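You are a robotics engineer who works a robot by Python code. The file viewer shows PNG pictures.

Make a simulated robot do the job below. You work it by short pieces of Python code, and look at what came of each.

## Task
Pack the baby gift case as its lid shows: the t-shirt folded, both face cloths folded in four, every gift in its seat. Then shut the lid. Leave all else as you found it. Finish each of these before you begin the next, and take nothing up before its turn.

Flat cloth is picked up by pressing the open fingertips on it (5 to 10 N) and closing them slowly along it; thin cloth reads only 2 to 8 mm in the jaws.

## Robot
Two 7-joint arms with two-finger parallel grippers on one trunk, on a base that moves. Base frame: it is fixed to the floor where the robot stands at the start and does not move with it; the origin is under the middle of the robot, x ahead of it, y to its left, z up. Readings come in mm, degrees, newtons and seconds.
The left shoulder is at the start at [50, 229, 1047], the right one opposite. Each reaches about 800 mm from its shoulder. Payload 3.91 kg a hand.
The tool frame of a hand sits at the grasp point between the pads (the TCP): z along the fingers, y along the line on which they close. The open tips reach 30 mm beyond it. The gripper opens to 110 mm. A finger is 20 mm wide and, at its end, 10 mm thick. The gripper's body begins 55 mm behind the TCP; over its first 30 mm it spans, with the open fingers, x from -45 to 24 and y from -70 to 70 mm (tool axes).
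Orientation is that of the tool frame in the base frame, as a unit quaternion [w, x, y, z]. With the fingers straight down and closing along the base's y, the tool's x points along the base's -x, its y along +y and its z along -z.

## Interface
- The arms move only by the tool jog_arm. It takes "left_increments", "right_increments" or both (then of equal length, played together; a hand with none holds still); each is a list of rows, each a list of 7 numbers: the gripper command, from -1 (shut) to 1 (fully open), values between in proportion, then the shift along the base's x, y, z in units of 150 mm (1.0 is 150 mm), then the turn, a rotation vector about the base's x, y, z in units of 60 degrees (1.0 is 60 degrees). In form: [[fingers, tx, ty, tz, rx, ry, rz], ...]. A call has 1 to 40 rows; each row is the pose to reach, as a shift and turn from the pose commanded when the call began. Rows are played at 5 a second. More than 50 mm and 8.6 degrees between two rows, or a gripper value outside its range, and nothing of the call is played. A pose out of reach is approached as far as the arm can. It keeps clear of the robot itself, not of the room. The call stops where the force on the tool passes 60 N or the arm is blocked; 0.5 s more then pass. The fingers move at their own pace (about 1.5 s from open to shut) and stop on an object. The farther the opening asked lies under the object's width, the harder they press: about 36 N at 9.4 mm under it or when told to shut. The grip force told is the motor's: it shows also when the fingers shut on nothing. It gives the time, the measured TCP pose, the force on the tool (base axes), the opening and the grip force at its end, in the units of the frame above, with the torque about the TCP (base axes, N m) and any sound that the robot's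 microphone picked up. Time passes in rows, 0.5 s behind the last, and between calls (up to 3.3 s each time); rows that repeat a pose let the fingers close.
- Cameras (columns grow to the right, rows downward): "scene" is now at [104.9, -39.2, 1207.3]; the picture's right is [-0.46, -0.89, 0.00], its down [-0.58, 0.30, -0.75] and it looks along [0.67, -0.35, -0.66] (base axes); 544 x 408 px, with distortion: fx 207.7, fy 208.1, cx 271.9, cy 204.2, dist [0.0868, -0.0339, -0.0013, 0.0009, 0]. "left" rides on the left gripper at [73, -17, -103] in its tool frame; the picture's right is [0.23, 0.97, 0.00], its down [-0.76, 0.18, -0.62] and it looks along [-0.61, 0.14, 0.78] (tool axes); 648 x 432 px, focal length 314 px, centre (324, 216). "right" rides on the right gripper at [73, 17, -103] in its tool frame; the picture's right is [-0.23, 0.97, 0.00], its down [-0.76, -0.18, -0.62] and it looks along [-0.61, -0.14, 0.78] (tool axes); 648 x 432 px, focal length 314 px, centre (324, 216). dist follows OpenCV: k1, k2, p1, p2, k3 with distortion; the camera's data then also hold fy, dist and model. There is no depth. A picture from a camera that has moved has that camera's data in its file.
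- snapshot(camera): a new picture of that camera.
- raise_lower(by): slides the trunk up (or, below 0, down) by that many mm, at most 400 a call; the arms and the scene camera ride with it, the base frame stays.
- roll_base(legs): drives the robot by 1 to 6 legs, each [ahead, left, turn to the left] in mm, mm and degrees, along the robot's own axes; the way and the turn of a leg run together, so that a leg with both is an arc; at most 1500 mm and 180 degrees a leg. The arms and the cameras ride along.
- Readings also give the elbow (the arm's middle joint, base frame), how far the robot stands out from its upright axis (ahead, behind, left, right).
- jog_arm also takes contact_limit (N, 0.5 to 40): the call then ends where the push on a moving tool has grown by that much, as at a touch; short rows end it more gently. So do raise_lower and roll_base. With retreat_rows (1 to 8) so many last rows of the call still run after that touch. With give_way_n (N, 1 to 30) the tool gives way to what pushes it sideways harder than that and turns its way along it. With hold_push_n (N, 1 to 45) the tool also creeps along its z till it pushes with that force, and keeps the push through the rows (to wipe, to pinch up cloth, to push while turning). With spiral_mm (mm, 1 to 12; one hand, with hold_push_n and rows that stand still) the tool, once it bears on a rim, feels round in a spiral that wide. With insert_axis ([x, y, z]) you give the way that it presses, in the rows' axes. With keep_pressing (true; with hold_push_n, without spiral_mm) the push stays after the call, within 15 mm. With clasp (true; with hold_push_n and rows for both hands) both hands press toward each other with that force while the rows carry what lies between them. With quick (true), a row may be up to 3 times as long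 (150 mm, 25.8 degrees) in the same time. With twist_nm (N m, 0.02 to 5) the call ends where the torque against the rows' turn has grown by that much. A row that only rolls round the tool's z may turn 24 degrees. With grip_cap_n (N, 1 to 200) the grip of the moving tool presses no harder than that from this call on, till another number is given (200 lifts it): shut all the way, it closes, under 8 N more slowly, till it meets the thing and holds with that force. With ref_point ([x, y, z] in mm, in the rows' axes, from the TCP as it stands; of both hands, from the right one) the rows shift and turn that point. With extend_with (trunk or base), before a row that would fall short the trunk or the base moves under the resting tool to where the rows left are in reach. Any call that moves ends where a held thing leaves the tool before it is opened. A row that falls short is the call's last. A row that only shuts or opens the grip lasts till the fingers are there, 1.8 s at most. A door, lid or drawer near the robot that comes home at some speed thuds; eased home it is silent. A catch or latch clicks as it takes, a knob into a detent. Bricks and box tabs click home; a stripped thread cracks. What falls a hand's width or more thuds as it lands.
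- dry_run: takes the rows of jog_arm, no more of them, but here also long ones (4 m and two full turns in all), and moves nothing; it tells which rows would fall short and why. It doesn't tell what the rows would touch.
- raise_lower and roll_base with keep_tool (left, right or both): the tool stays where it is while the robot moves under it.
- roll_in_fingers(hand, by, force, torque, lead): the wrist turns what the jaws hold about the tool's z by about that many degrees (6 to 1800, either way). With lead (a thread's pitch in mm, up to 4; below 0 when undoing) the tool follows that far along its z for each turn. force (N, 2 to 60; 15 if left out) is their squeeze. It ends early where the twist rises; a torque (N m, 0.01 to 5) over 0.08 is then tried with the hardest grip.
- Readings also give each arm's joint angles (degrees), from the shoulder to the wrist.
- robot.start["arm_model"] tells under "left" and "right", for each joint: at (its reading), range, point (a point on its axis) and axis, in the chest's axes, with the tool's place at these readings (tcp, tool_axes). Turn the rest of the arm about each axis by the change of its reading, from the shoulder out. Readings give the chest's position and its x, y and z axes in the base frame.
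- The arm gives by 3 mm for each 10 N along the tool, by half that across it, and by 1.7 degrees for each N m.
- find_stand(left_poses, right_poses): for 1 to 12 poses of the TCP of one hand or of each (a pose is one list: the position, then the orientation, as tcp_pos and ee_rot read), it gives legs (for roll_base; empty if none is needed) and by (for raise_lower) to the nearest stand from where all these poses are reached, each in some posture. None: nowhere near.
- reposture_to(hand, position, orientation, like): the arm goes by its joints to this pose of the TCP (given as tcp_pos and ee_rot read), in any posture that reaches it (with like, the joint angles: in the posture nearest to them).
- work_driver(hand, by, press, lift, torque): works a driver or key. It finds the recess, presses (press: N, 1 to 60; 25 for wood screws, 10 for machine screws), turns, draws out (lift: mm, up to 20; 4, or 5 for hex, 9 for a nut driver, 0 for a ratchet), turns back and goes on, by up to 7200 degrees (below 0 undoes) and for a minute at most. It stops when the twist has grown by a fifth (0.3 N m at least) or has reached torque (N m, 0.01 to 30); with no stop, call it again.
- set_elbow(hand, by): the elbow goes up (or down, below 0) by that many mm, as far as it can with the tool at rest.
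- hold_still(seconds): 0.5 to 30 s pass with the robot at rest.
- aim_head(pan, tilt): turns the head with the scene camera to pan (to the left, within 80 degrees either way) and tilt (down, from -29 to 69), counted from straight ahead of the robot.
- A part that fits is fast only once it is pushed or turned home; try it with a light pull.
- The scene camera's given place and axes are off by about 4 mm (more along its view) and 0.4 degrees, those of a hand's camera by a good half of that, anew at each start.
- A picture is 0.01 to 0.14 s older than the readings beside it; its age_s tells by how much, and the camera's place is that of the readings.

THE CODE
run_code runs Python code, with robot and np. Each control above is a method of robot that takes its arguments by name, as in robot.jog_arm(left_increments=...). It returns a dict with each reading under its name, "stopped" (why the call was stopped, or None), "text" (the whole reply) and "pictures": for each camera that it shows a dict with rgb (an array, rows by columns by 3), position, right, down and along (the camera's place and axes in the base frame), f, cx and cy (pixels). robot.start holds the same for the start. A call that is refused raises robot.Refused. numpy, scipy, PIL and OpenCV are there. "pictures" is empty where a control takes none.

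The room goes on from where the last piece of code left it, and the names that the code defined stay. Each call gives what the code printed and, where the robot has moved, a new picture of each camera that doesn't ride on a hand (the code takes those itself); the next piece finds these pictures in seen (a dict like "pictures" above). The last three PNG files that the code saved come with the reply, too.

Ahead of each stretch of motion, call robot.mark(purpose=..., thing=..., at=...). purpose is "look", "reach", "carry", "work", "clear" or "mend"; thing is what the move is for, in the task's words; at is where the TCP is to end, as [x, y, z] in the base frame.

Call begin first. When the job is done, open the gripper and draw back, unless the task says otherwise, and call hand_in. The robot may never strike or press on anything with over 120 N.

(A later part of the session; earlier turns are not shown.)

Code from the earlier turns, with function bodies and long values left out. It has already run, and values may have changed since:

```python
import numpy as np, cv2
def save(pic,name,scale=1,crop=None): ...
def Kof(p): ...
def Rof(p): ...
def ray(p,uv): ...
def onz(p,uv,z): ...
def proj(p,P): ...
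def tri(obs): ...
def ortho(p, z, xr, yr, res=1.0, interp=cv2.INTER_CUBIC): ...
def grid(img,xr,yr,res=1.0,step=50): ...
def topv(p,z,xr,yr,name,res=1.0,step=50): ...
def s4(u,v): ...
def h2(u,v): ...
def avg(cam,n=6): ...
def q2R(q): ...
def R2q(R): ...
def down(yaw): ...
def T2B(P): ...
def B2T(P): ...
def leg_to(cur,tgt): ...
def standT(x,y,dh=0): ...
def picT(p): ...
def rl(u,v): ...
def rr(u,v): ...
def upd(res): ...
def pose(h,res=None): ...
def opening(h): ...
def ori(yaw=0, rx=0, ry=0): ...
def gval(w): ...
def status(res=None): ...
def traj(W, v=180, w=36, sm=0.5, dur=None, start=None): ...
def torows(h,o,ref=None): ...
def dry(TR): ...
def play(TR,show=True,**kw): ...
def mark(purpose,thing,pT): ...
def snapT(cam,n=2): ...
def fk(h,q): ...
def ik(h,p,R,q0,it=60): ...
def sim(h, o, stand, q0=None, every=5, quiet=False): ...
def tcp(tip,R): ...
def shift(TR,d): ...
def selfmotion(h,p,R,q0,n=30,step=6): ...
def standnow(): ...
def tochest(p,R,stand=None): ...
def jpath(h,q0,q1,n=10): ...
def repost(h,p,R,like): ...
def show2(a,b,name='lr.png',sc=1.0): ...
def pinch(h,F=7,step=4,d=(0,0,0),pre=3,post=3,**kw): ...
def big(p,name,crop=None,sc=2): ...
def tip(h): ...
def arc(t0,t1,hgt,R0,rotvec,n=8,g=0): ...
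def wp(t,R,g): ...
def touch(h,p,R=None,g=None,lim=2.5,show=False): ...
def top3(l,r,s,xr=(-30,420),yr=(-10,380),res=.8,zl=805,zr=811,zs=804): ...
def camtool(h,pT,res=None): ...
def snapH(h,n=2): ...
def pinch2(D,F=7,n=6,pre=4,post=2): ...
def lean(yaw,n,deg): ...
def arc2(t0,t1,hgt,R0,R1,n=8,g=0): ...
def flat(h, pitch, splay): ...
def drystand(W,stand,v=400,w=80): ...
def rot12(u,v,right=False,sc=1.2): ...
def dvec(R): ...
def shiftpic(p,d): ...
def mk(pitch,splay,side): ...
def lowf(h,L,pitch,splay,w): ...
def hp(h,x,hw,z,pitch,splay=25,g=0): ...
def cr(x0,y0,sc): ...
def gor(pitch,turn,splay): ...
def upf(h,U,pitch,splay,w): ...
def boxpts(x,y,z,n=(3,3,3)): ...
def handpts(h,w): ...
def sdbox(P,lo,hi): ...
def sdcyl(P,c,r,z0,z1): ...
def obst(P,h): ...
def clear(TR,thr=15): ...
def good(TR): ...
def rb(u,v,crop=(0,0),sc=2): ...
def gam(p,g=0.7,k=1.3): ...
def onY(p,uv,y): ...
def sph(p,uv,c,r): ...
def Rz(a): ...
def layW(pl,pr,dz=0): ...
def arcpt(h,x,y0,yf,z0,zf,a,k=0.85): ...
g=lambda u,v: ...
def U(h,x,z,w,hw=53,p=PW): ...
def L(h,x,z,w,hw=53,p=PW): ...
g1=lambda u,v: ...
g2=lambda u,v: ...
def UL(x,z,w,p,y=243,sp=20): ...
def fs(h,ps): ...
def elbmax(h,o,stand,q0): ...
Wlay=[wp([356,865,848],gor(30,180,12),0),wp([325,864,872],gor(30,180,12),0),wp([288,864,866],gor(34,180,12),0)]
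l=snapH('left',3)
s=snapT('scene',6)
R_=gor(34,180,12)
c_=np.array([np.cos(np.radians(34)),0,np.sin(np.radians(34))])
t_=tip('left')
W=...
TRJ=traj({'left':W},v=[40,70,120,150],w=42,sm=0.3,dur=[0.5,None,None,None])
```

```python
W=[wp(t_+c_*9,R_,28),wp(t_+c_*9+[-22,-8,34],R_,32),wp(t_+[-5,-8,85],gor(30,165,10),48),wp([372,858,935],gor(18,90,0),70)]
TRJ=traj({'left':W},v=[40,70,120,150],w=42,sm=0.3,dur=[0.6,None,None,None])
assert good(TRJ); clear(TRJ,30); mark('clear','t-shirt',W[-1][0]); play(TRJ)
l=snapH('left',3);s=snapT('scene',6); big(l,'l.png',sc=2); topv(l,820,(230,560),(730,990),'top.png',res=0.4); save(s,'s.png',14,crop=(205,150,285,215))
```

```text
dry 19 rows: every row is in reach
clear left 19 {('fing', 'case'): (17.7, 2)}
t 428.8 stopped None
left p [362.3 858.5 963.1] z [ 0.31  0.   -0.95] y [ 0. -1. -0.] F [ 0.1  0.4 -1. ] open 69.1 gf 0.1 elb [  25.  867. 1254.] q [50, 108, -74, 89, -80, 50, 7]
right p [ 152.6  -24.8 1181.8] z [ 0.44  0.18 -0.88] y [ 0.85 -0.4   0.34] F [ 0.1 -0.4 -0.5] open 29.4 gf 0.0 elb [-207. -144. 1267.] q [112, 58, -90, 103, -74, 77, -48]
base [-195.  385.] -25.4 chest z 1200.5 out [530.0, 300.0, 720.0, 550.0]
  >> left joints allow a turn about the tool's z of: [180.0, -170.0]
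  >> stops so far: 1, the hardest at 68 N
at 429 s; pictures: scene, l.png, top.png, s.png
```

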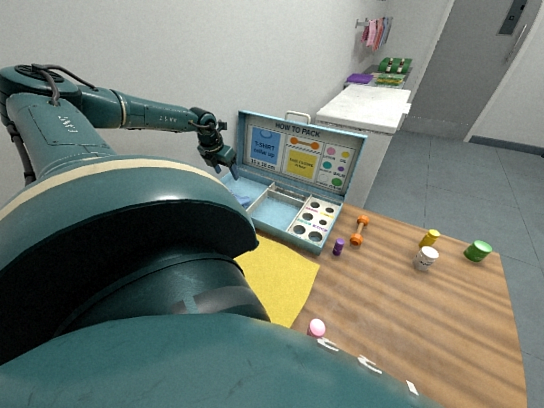

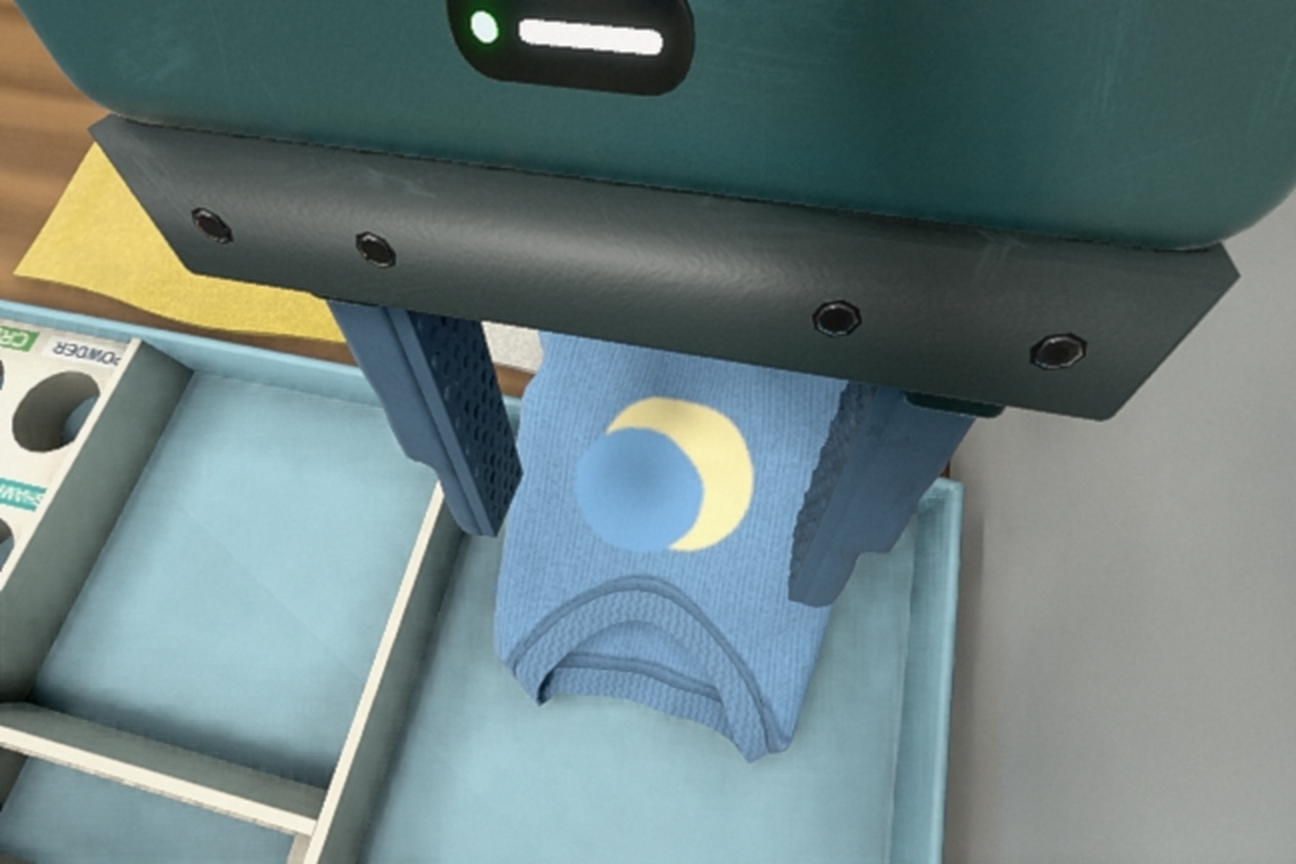

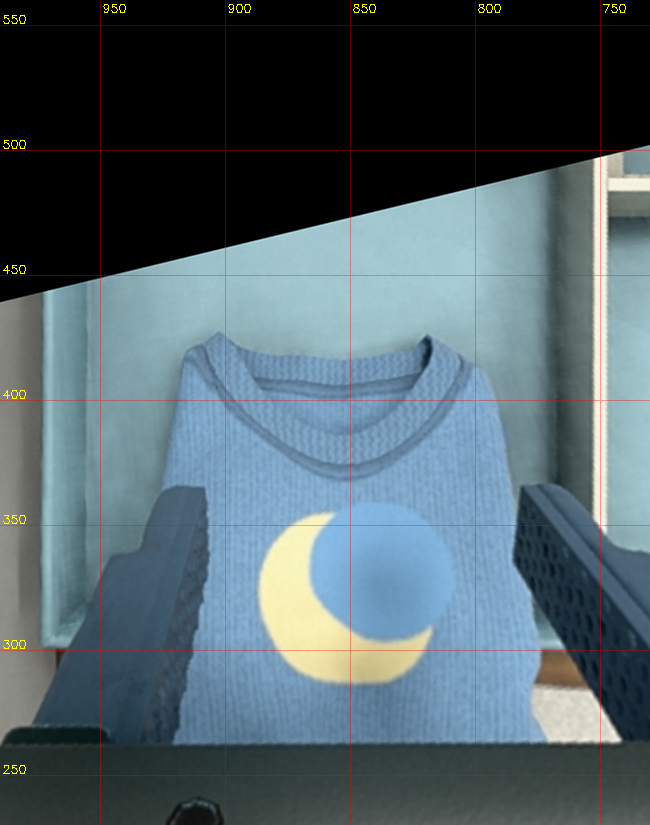

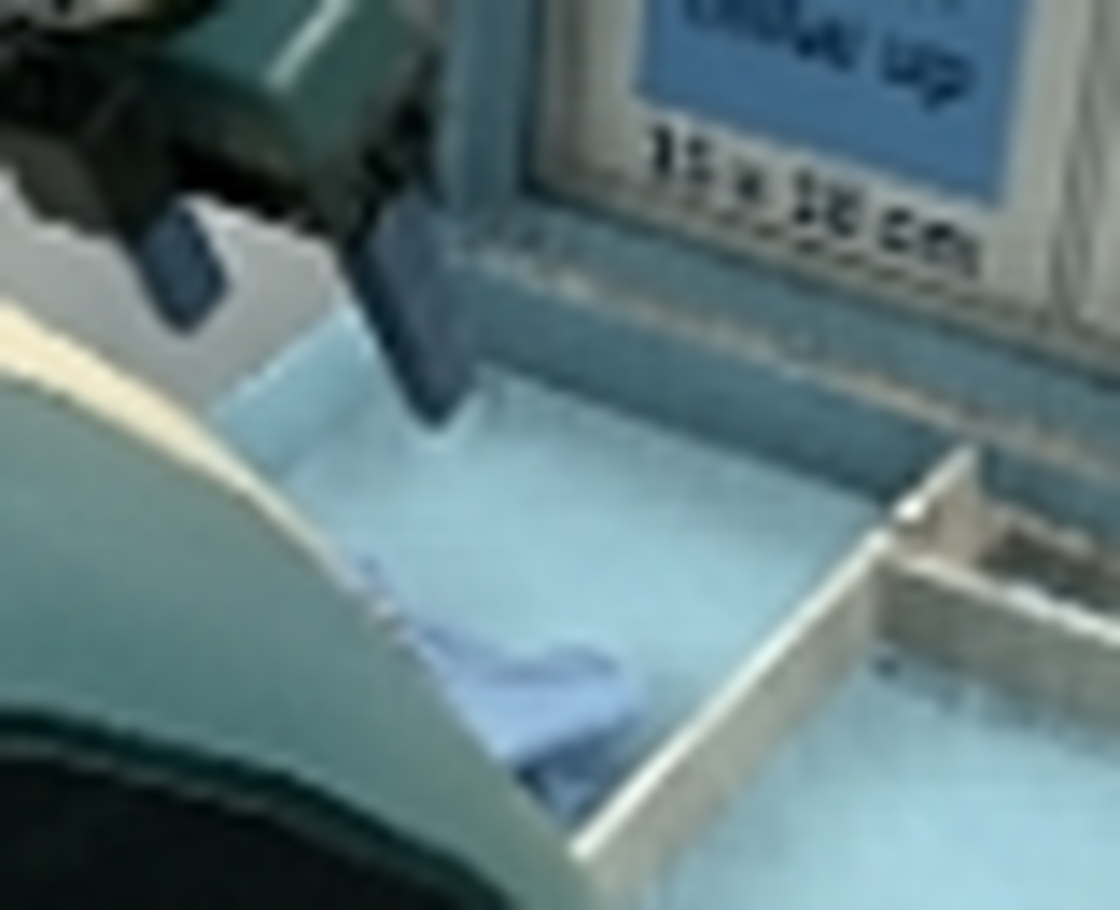

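```python
R_=gor(15,90,0)
TRJ=traj({'left':[wp([366,858,852],R_,58)]},v=130,sm=0.3)
assert good(TRJ); clear(TRJ,30); mark('work','t-shirt',tcp([445,860,815],R_)); play(TRJ,show=False)
res=play(traj({'left':[wp([368,858,806],R_,58)]},v=25,sm=0.1),contact_limit=3.5); print(tip('left'))
l=snapH('left',3);s=snapT('scene',6); big(l,'l.png',sc=2); save(s,'s.png',14,crop=(205,150,285,215))
```

```text
dry 5 rows: every row is in reach
clear left 5 {}
t 432.6 stopped stopped in row 9 (left hand): the force on the tool changed by as much as was asked; the commanded pose now lies on the row's line, as far along as the tool got
left p [359.4 858.  847.6] z [ 0.25 -0.   -0.97] y [-0.01 -1.    0.  ] F [0.  0.7 1.8] open 56.1 gf 0.1 elb [  71.  855. 1212.] q [43, 96, -84, 79, -77, 37, 4]
right p [ 152.3  -25.2 1181.7] z [ 0.44  0.18 -0.88] y [ 0.85 -0.4   0.34] F [-0.  -0.6 -0.5] open 29.4 gf 0.1 elb [-207. -144. 1267.] q [112, 58, -90, 103, -74, 77, -48]
base [-195.  385.] -25.4 chest z 1200.5 out [530.0, 300.0, 720.0, 550.0]
  >> left joints allow a turn about the tool's z of: [170.0, -160.0]
  >> stops so far: 1, the hardest at 68 N
  >> stopped in row 9 (left hand): the force on the tool changed by as much as was asked; the commanded pose now lies on the row's line, as far along as the tool got
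[367.02632146 857.82057309 818.58977994]
at 433 s; pictures: scene, l.png, s.png
```

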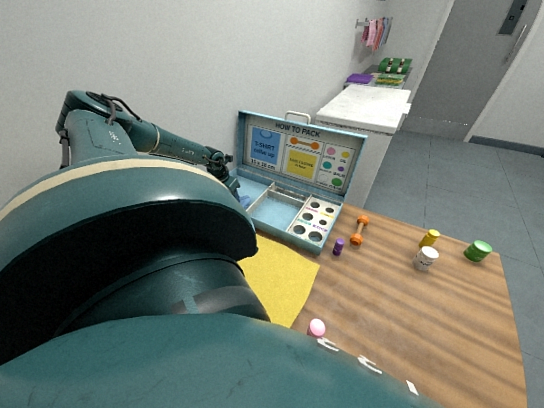

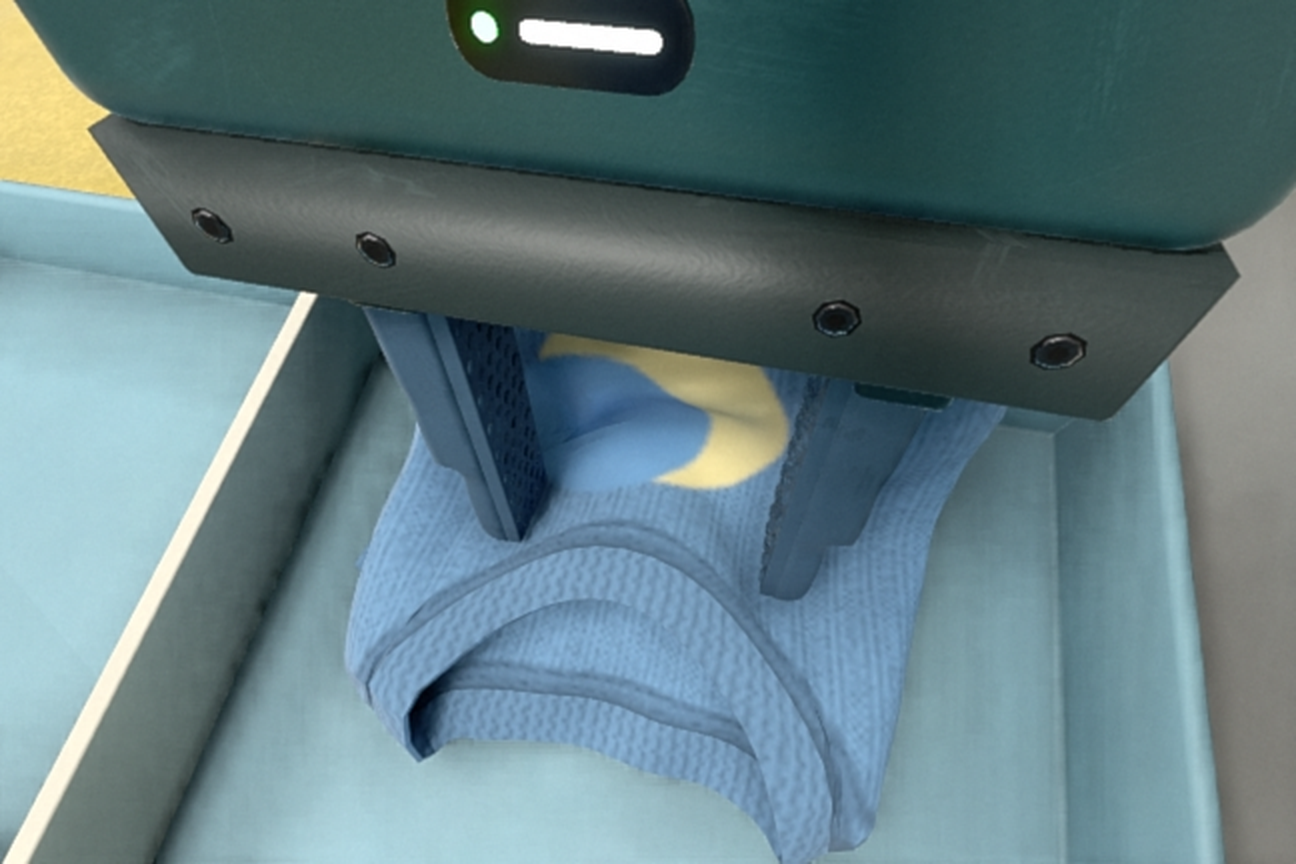

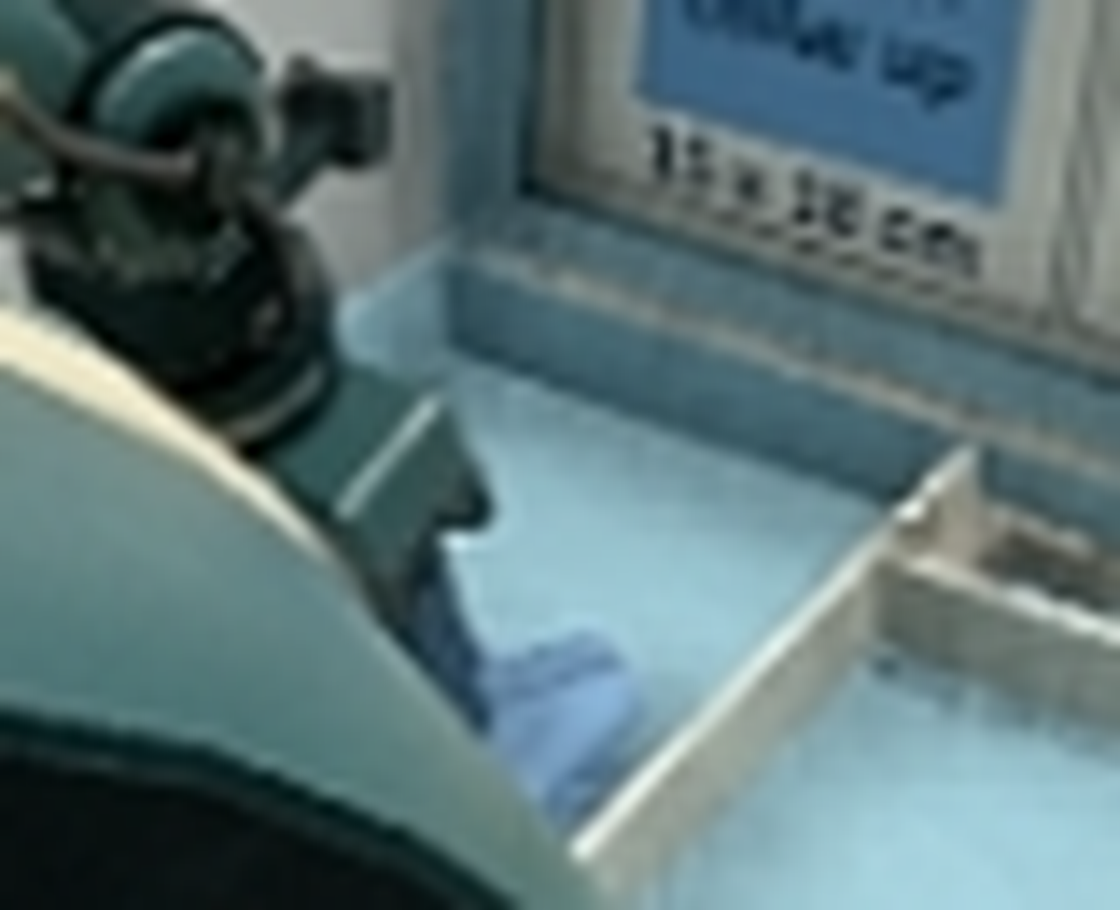

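```python
W=[wp([385,859,817],R_,62),wp([443,861,816.5],gor(13,90,0),76)]
TRJ=traj({'left':W},v=55,sm=0.25)
assert good(TRJ); clear(TRJ,30); res=play(TRJ)
l=snapH('left',3);s=snapT('scene',6); big(l,'l.png',sc=2); save(s,'s.png',14,crop=(205,150,285,215))
```

```text
dry 9 rows: every row is in reach
clear left 9 {('fing', 'table'): (13.8, 9)}
t 435.2 stopped None
left p [436.1 861.3 846.3] z [ 0.22  0.   -0.98] y [ 0. -1. -0.] F [-1.5 -0.   3.1] open 76.0 gf 0.1 elb [ 124.  821. 1158.] q [49, 81, -77, 55, -78, 51, -5]
right p [ 152.4  -25.2 1181.7] z [ 0.44  0.18 -0.88] y [ 0.85 -0.4   0.34] F [-0.1 -0.6 -0.6] open 29.4 gf 0.0 elb [-207. -144. 1267.] q [112, 58, -90, 103, -74, 77, -48]
base [-195.  385.] -25.4 chest z 1200.5 out [530.0, 300.0, 760.0, 550.0]
  >> left joints allow a turn about the tool's z of: [160.0, -170.0]
  >> stops so far: 1, the hardest at 68 N
at 435 s; pictures: scene, l.png, s.png
```

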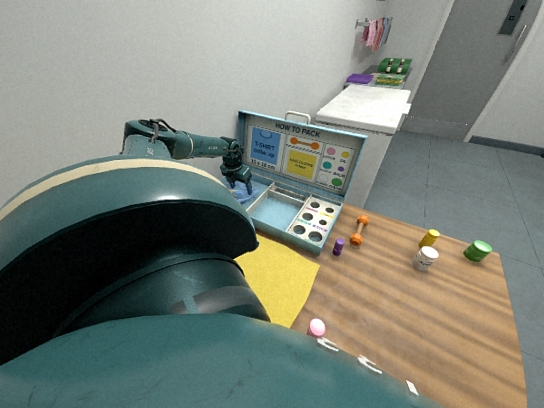

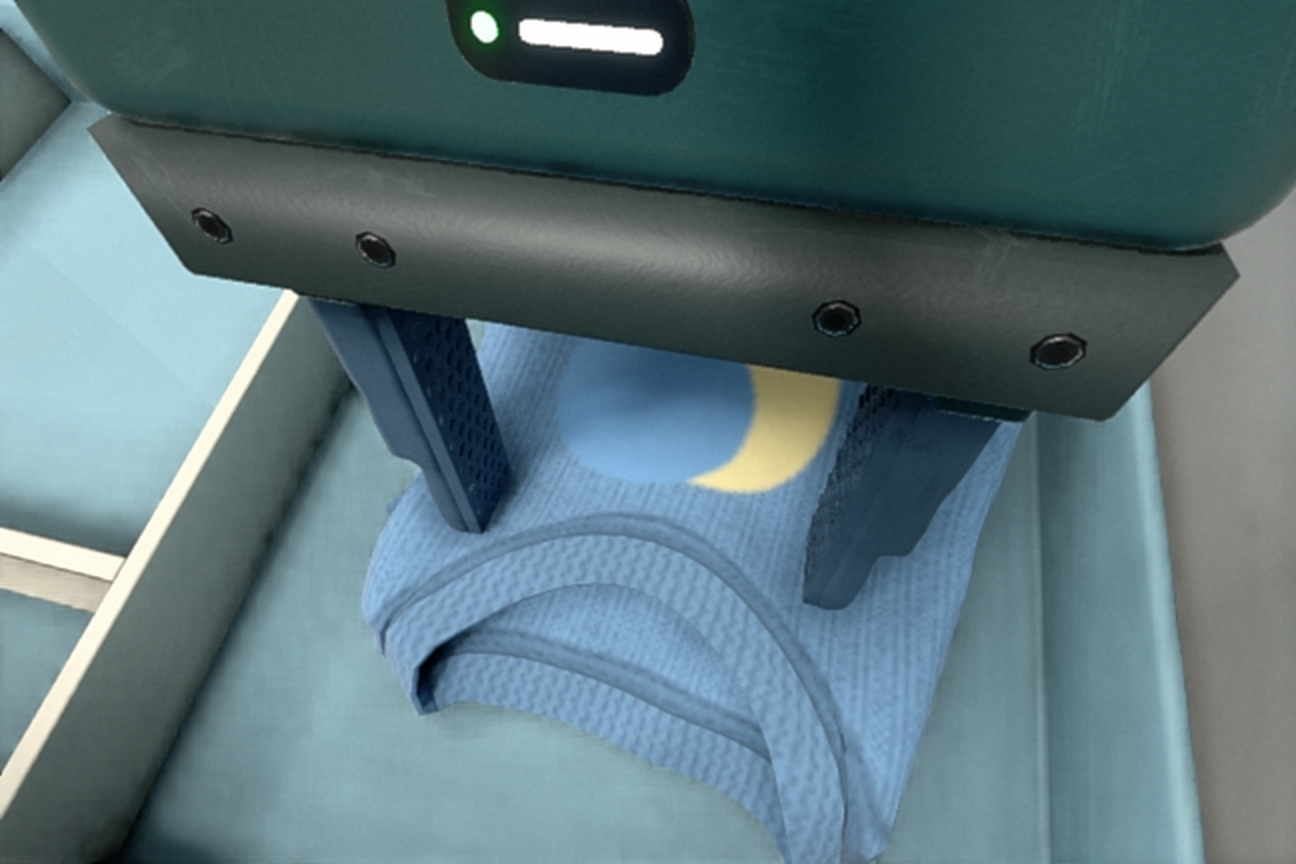

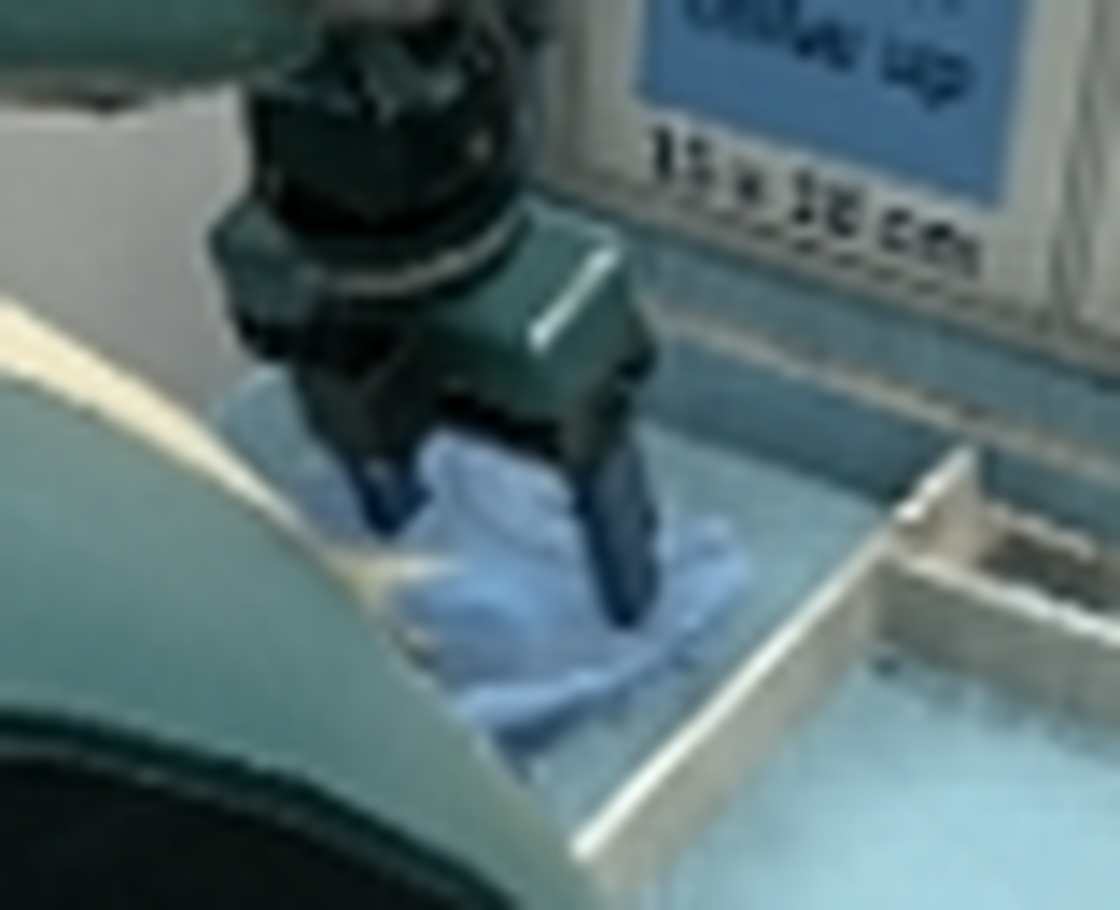

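```python
W=[wp([441,861,850],gor(14,90,0),80),wp([405,861,1000],gor(25,90,0),110)]
TRJ=traj({'left':W},v=[90,160],sm=0.3)
assert good(TRJ); clear(TRJ,30); mark('clear','t-shirt',W[-1][0]); res=play(TRJ)
l=snapH('left',3);s=snapT('scene',6); big(l,'l.png',sc=2); topv(l,820,(270,560),(730,990),'top.png',res=0.35,step=25); save(s,'s.png',14,crop=(205,150,285,215))
```

```text
dry 9 rows: every row is in reach
clear left 9 {('fing', 'table'): (15.9, 1)}
t 441.1 stopped None
left p [ 393.1  860.8 1026.2] z [ 0.43 -0.   -0.9 ] y [ 0.   -1.    0.01] F [ 0.3  0.3 -0.5] open 107.9 gf 0.1 elb [  15.  870. 1250.] q [57, 108, -70, 88, -82, 54, 7]
right p [ 152.7  -24.8 1181.8] z [ 0.44  0.18 -0.88] y [ 0.85 -0.4   0.34] F [ 0.1 -0.7 -0.3] open 29.4 gf 0.0 elb [-207. -144. 1267.] q [112, 58, -90, 103, -74, 77, -48]
base [-195.  385.] -25.4 chest z 1200.2 out [530.0, 300.0, 750.0, 550.0]
  >> left joints allow a turn about the tool's z of: [180.0, -170.0]
  >> stops so far: 1, the hardest at 68 N
at 441 s; pictures: scene, l.png, top.png, s.png
```

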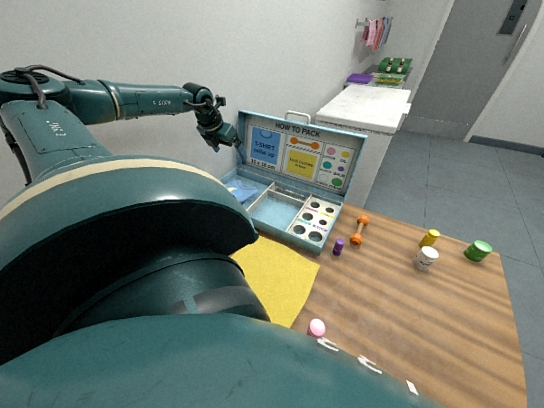

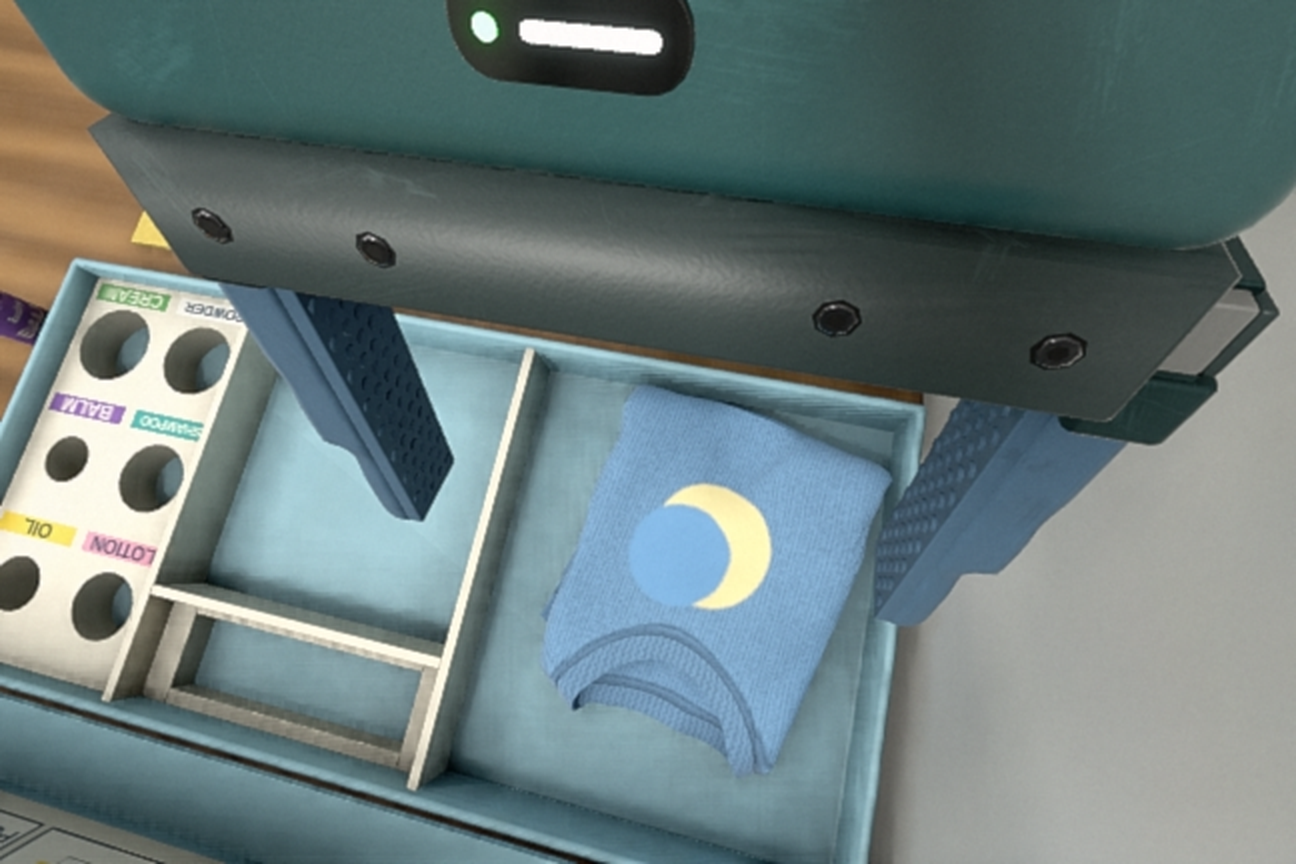

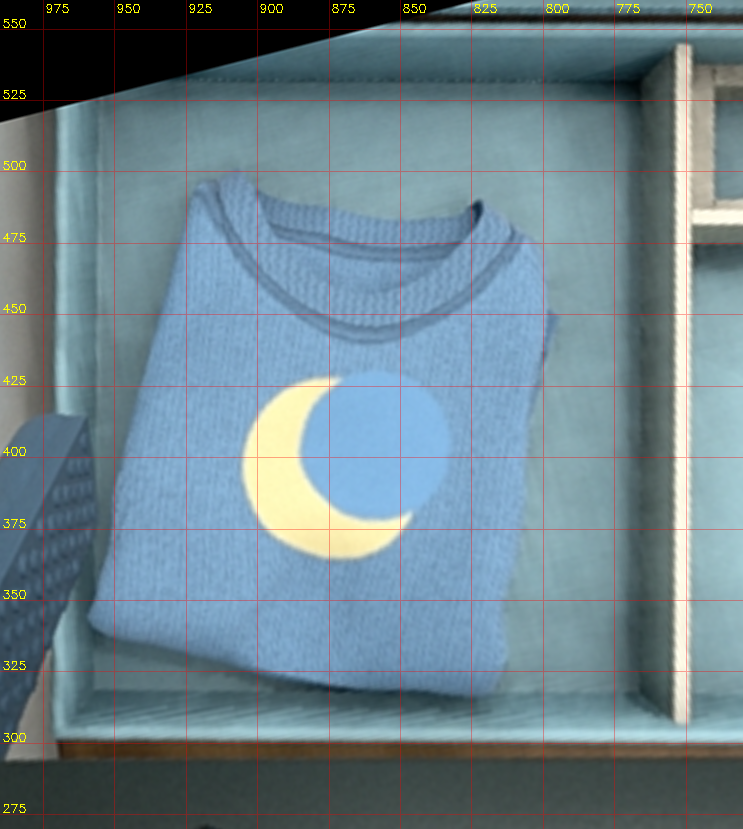

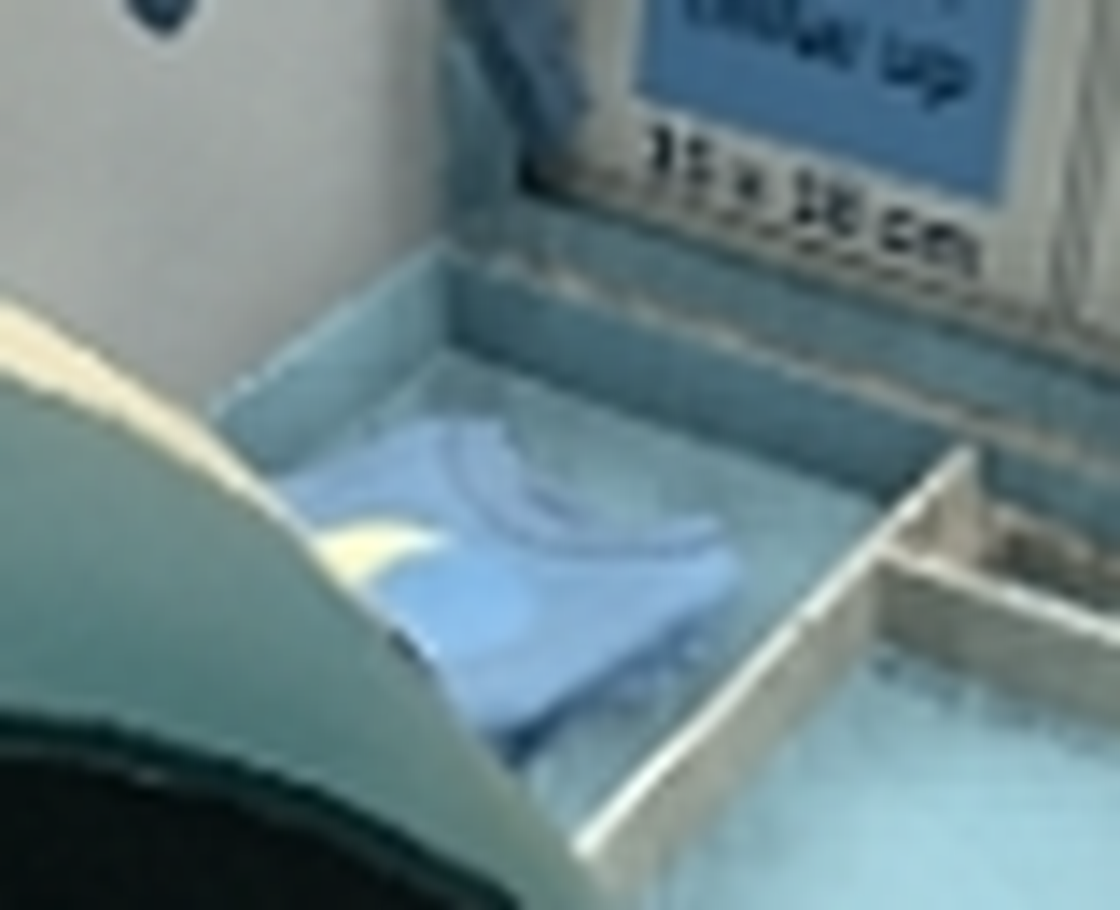

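```python
f=cr(205,150,14)
for nm,a,b in [('moon tip',(697,608),(445,540)),('collar R',(575,708),(715,520)),('collar L',(738,776),(505,425)),('neck',(660,624),(530,550)),('moon top',(665,504),(400,600)),('div end',(412,788),(965,450))]:
    print(nm,tri([(l,rb(*a)),(s,f(*b))]))
big(l,'l.png',crop=(255,180,465,400),sc=4.5)
```

```text
moon tip (array([424.59168324, 877.34964071, 835.18696809]), [array([-4.4,  2.8]), array([ 1.2, -0.2])])
collar R (array([485.99193556, 825.87186896, 822.31917862]), [array([-2.9,  2.2]), array([ 0.7, -0.3])])
collar L (array([496.79297346, 910.66835552, 820.52673483]), [array([-4.1,  3. ]), array([ 1.1, -0.3])])
neck (array([437.59414742, 859.36751035, 829.50893976]), [array([-2.5,  1.7]), array([ 0.7, -0.2])])
moon top (array([379.20560681, 854.39017703, 853.34416251]), [array([-5.5,  3.4]), array([ 1.6, -0.2])])
div end (array([531.05270709, 763.56020049, 844.02207648]), [array([-4.2,  3.5]), array([ 0.8, -0.6])])
at 441 s; pictures: l.png
```

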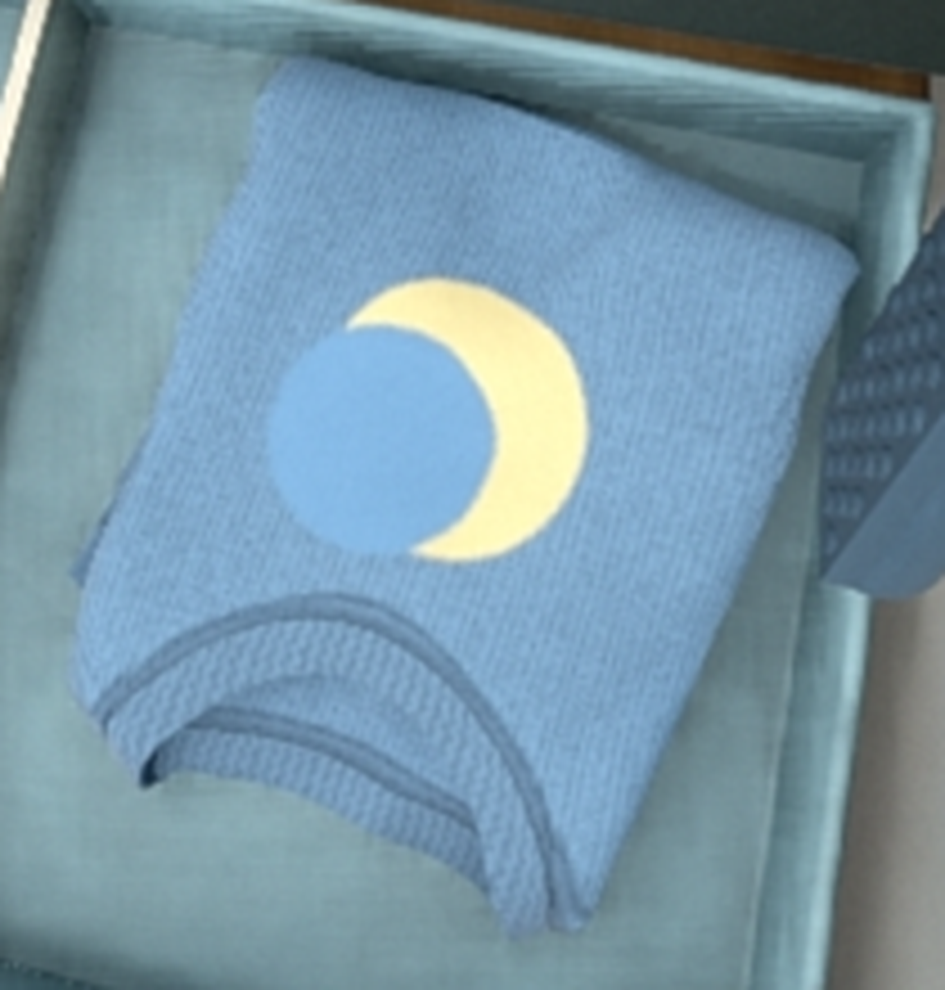

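```python
lprev=l
R0_=Rz(-7)*gor(8,90,0); R1_=Rz(1)*gor(8,90,0)
TRJ=traj({'left':[wp([385,878,862],R0_,78)]},v=160,sm=0.3)
assert good(TRJ); clear(TRJ,30); mark('work','t-shirt',tcp([395,862,820],R1_)); play(TRJ,show=False)
l2=snapH('left',3)
res=play(traj({'left':[wp([386,878,810],R0_,78)]},v=25,sm=0.1),contact_limit=3.5); t_=tip('left'); print(t_)
W=[wp(t_+[0,0,-1],R0_,78),wp(t_+[10,-16,-1],R1_,86),wp(t_+[10,-16,-1],R1_,86)]
TRJ=traj({'left':W},v=40,w=20,sm=0.15,dur=[0.2,None,0.2]); assert good(TRJ); res=play(TRJ)
l=snapH('left',3); big(l2,'l2.png',sc=1.5); big(l,'l.png',sc=1.5)
```

```text
dry 6 rows: every row is in reach
clear left 6 {}
t 446.4 stopped stopped in row 11 (left hand): the force on the tool changed by as much as was asked; the commanded pose now lies on the row's line, as far along as the tool got
left p [381.5 878.9 846.4] z [ 0.14 -0.02 -0.99] y [-0.12 -0.99  0.  ] F [-0.4  0.2  2.3] open 77.2 gf 0.1 elb [  98.  841. 1183.] q [46, 88, -80, 63, -72, 52, -13]
right p [ 152.3  -25.2 1181.6] z [ 0.44  0.18 -0.88] y [ 0.85 -0.4   0.34] F [-0.  -0.6 -0.4] open 29.4 gf 0.1 elb [-207. -144. 1267.] q [112, 58, -90, 103, -74, 77, -48]
base [-195.  385.] -25.4 chest z 1200.2 out [530.0, 300.0, 760.0, 550.0]
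  >> left joints allow a turn about the tool's z of: [160.0, -180.0]
  >> stops so far: 1, the hardest at 68 N
  >> stopped in row 11 (left hand): the force on the tool changed by as much as was asked; the commanded pose now lies on the row's line, as far along as the tool got
[385.6643044  878.30212515 816.69403499]
dry 6 rows: every row is in reach
t 447.9 stopped None
left p [392.  862.8 846. ] z [ 0.14  0.01 -0.99] y [ 0.02 -1.   -0.01] F [-0.9  1.9  3. ] open 84.3 gf 0.0 elb [ 103.  837. 1178.] q [47, 87, -79, 64, -78, 52, 0]
right p [ 152.2  -24.9 1181.9] z [ 0.44  0.18 -0.88] y [ 0.85 -0.4   0.34] F [-0.  -0.5 -0.5] open 29.4 gf 0.0 elb [-207. -144. 1267.] q [112, 58, -90, 103, -74, 77, -48]
base [-195.  385.] -25.4 chest z 1200.3 out [530.0, 300.0, 750.0, 550.0]
  >> left joints allow a turn about the tool's z of: [170.0, -170.0]
  >> stops so far: 1, the hardest at 68 N
at 448 s; pictures: scene, l2.png, l.png
```

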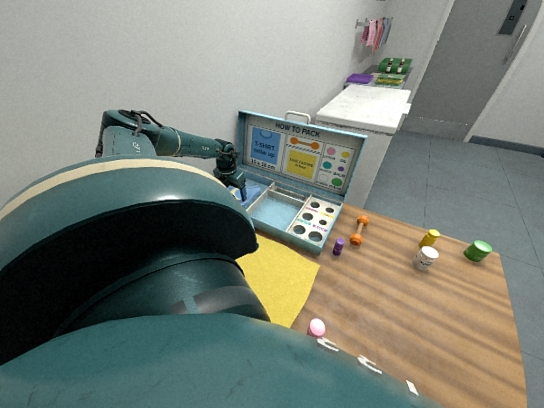

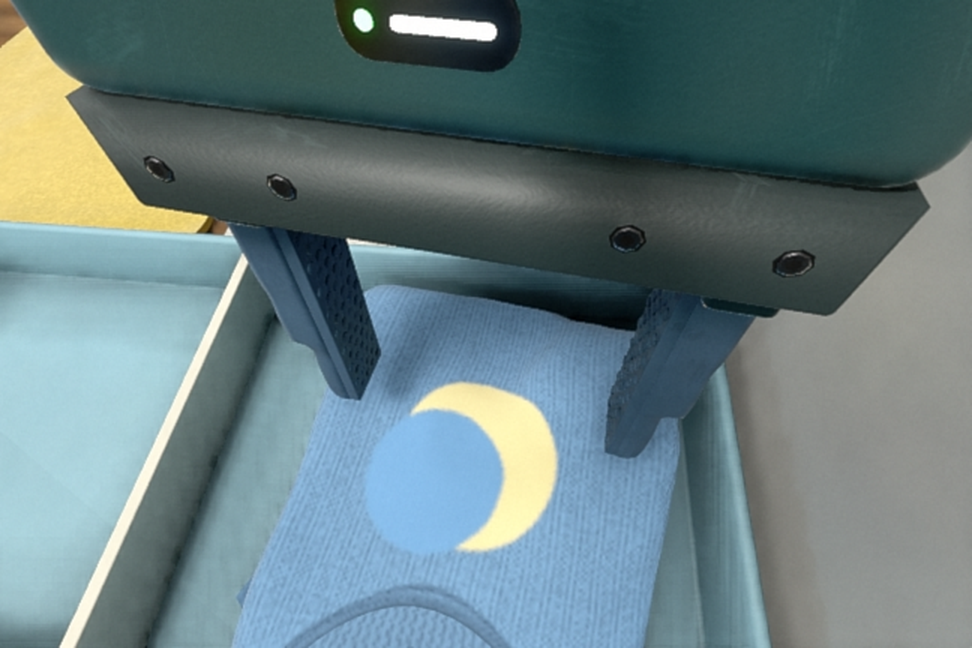

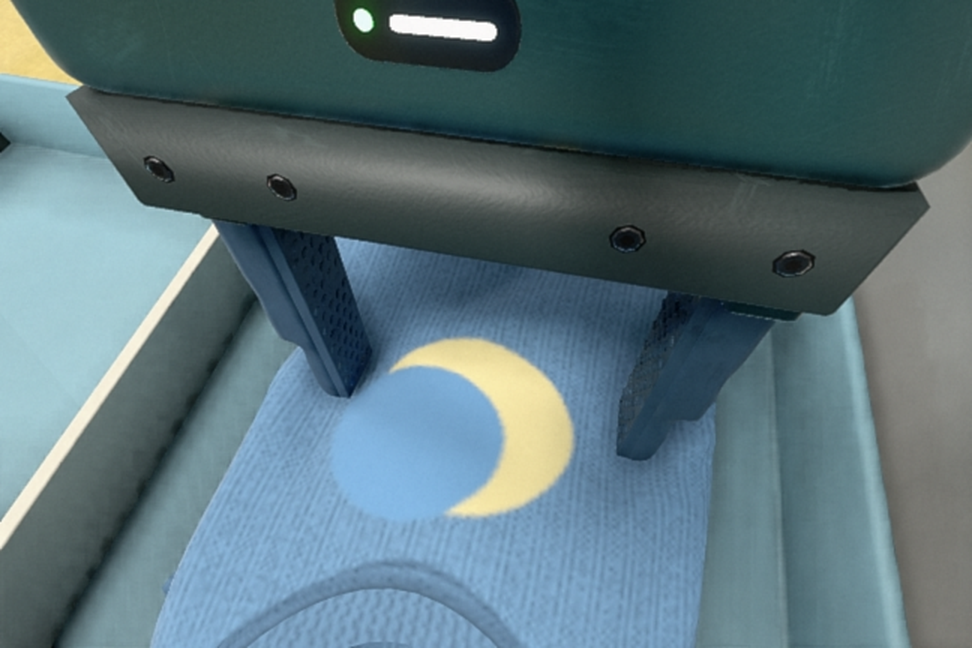

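```python
g=lambda u,v:rb(u,v,sc=1.5)
for nm,a,b in [('moon far',(697,608),(458,549)),('moon near',(665,504),(412,414)),('moon left',(772,555),(557,463)),('moon bottom',(712,484),(470,382)),('hem corner',(543,616),(238,598))]:
    print(nm,tri([(lprev,rb(*a)),(l2,g(*b))]))
W=[wp([396,862,852],gor(10,90,0),88),wp([400,858,1000],gor(25,90,0),110)]
TRJ=traj({'left':W},v=[90,160],sm=0.3)
assert good(TRJ); clear(TRJ,30); mark('clear','t-shirt',W[-1][0]); res=play(TRJ)
l=snapH('left',3);s=snapT('scene',6); big(l,'l.png',sc=2); topv(l,830,(270,560),(730,990),'top.png',res=0.35,step=25); save(s,'s.png',14,crop=(205,150,285,215))
```

```text
moon far (array([428.38006833, 873.07911277, 837.98995238]), [array([ 0.8, -0.3]), array([-1.5,  0.8])])
moon near (array([380.7582501 , 846.77413455, 825.66422404]), [array([ 0.4, -0.1]), array([-0.7,  0.3])])
moon left (array([395.04329056, 905.03953328, 825.93143909]), [array([0.5, 0.1]), array([-0.9, -0.1])])
moon bottom (array([365.89736045, 868.74709466, 827.97106541]), [array([ 0.6, -0.1]), array([-0.9,  0.2])])
hem corner (array([450.24172239, 795.09998601, 816.26519383]), [array([ 0.1, -0.1]), array([-0.2,  0.3])])
dry 9 rows: every row is in reach
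clear left 9 {('fing', 'table'): (15.7, 1), ('fing', 'case'): (29.9, 1)}
t 450.1 stopped None
left p [ 386.8  857.2 1026. ] z [ 0.42 -0.01 -0.91] y [ 0.   -1.    0.01] F [ 0.2  0.7 -0.6] open 108.5 gf 0.0 elb [  11.  869. 1255.] q [56, 110, -69, 90, -82, 54, 8]
right p [ 152.4  -24.8 1181.8] z [ 0.44  0.18 -0.88] y [ 0.85 -0.4   0.34] F [ 0.2 -0.4 -0.2] open 29.4 gf 0.0 elb [-207. -144. 1267.] q [112, 58, -90, 103, -74, 77, -48]
base [-195.  385.] -25.4 chest z 1200.6 out [530.0, 300.0, 750.0, 550.0]
  >> left joints allow a turn about the tool's z of: [180.0, -160.0]
  >> stops so far: 1, the hardest at 68 N
at 450 s; pictures: scene, l.png, top.png, s.png
```

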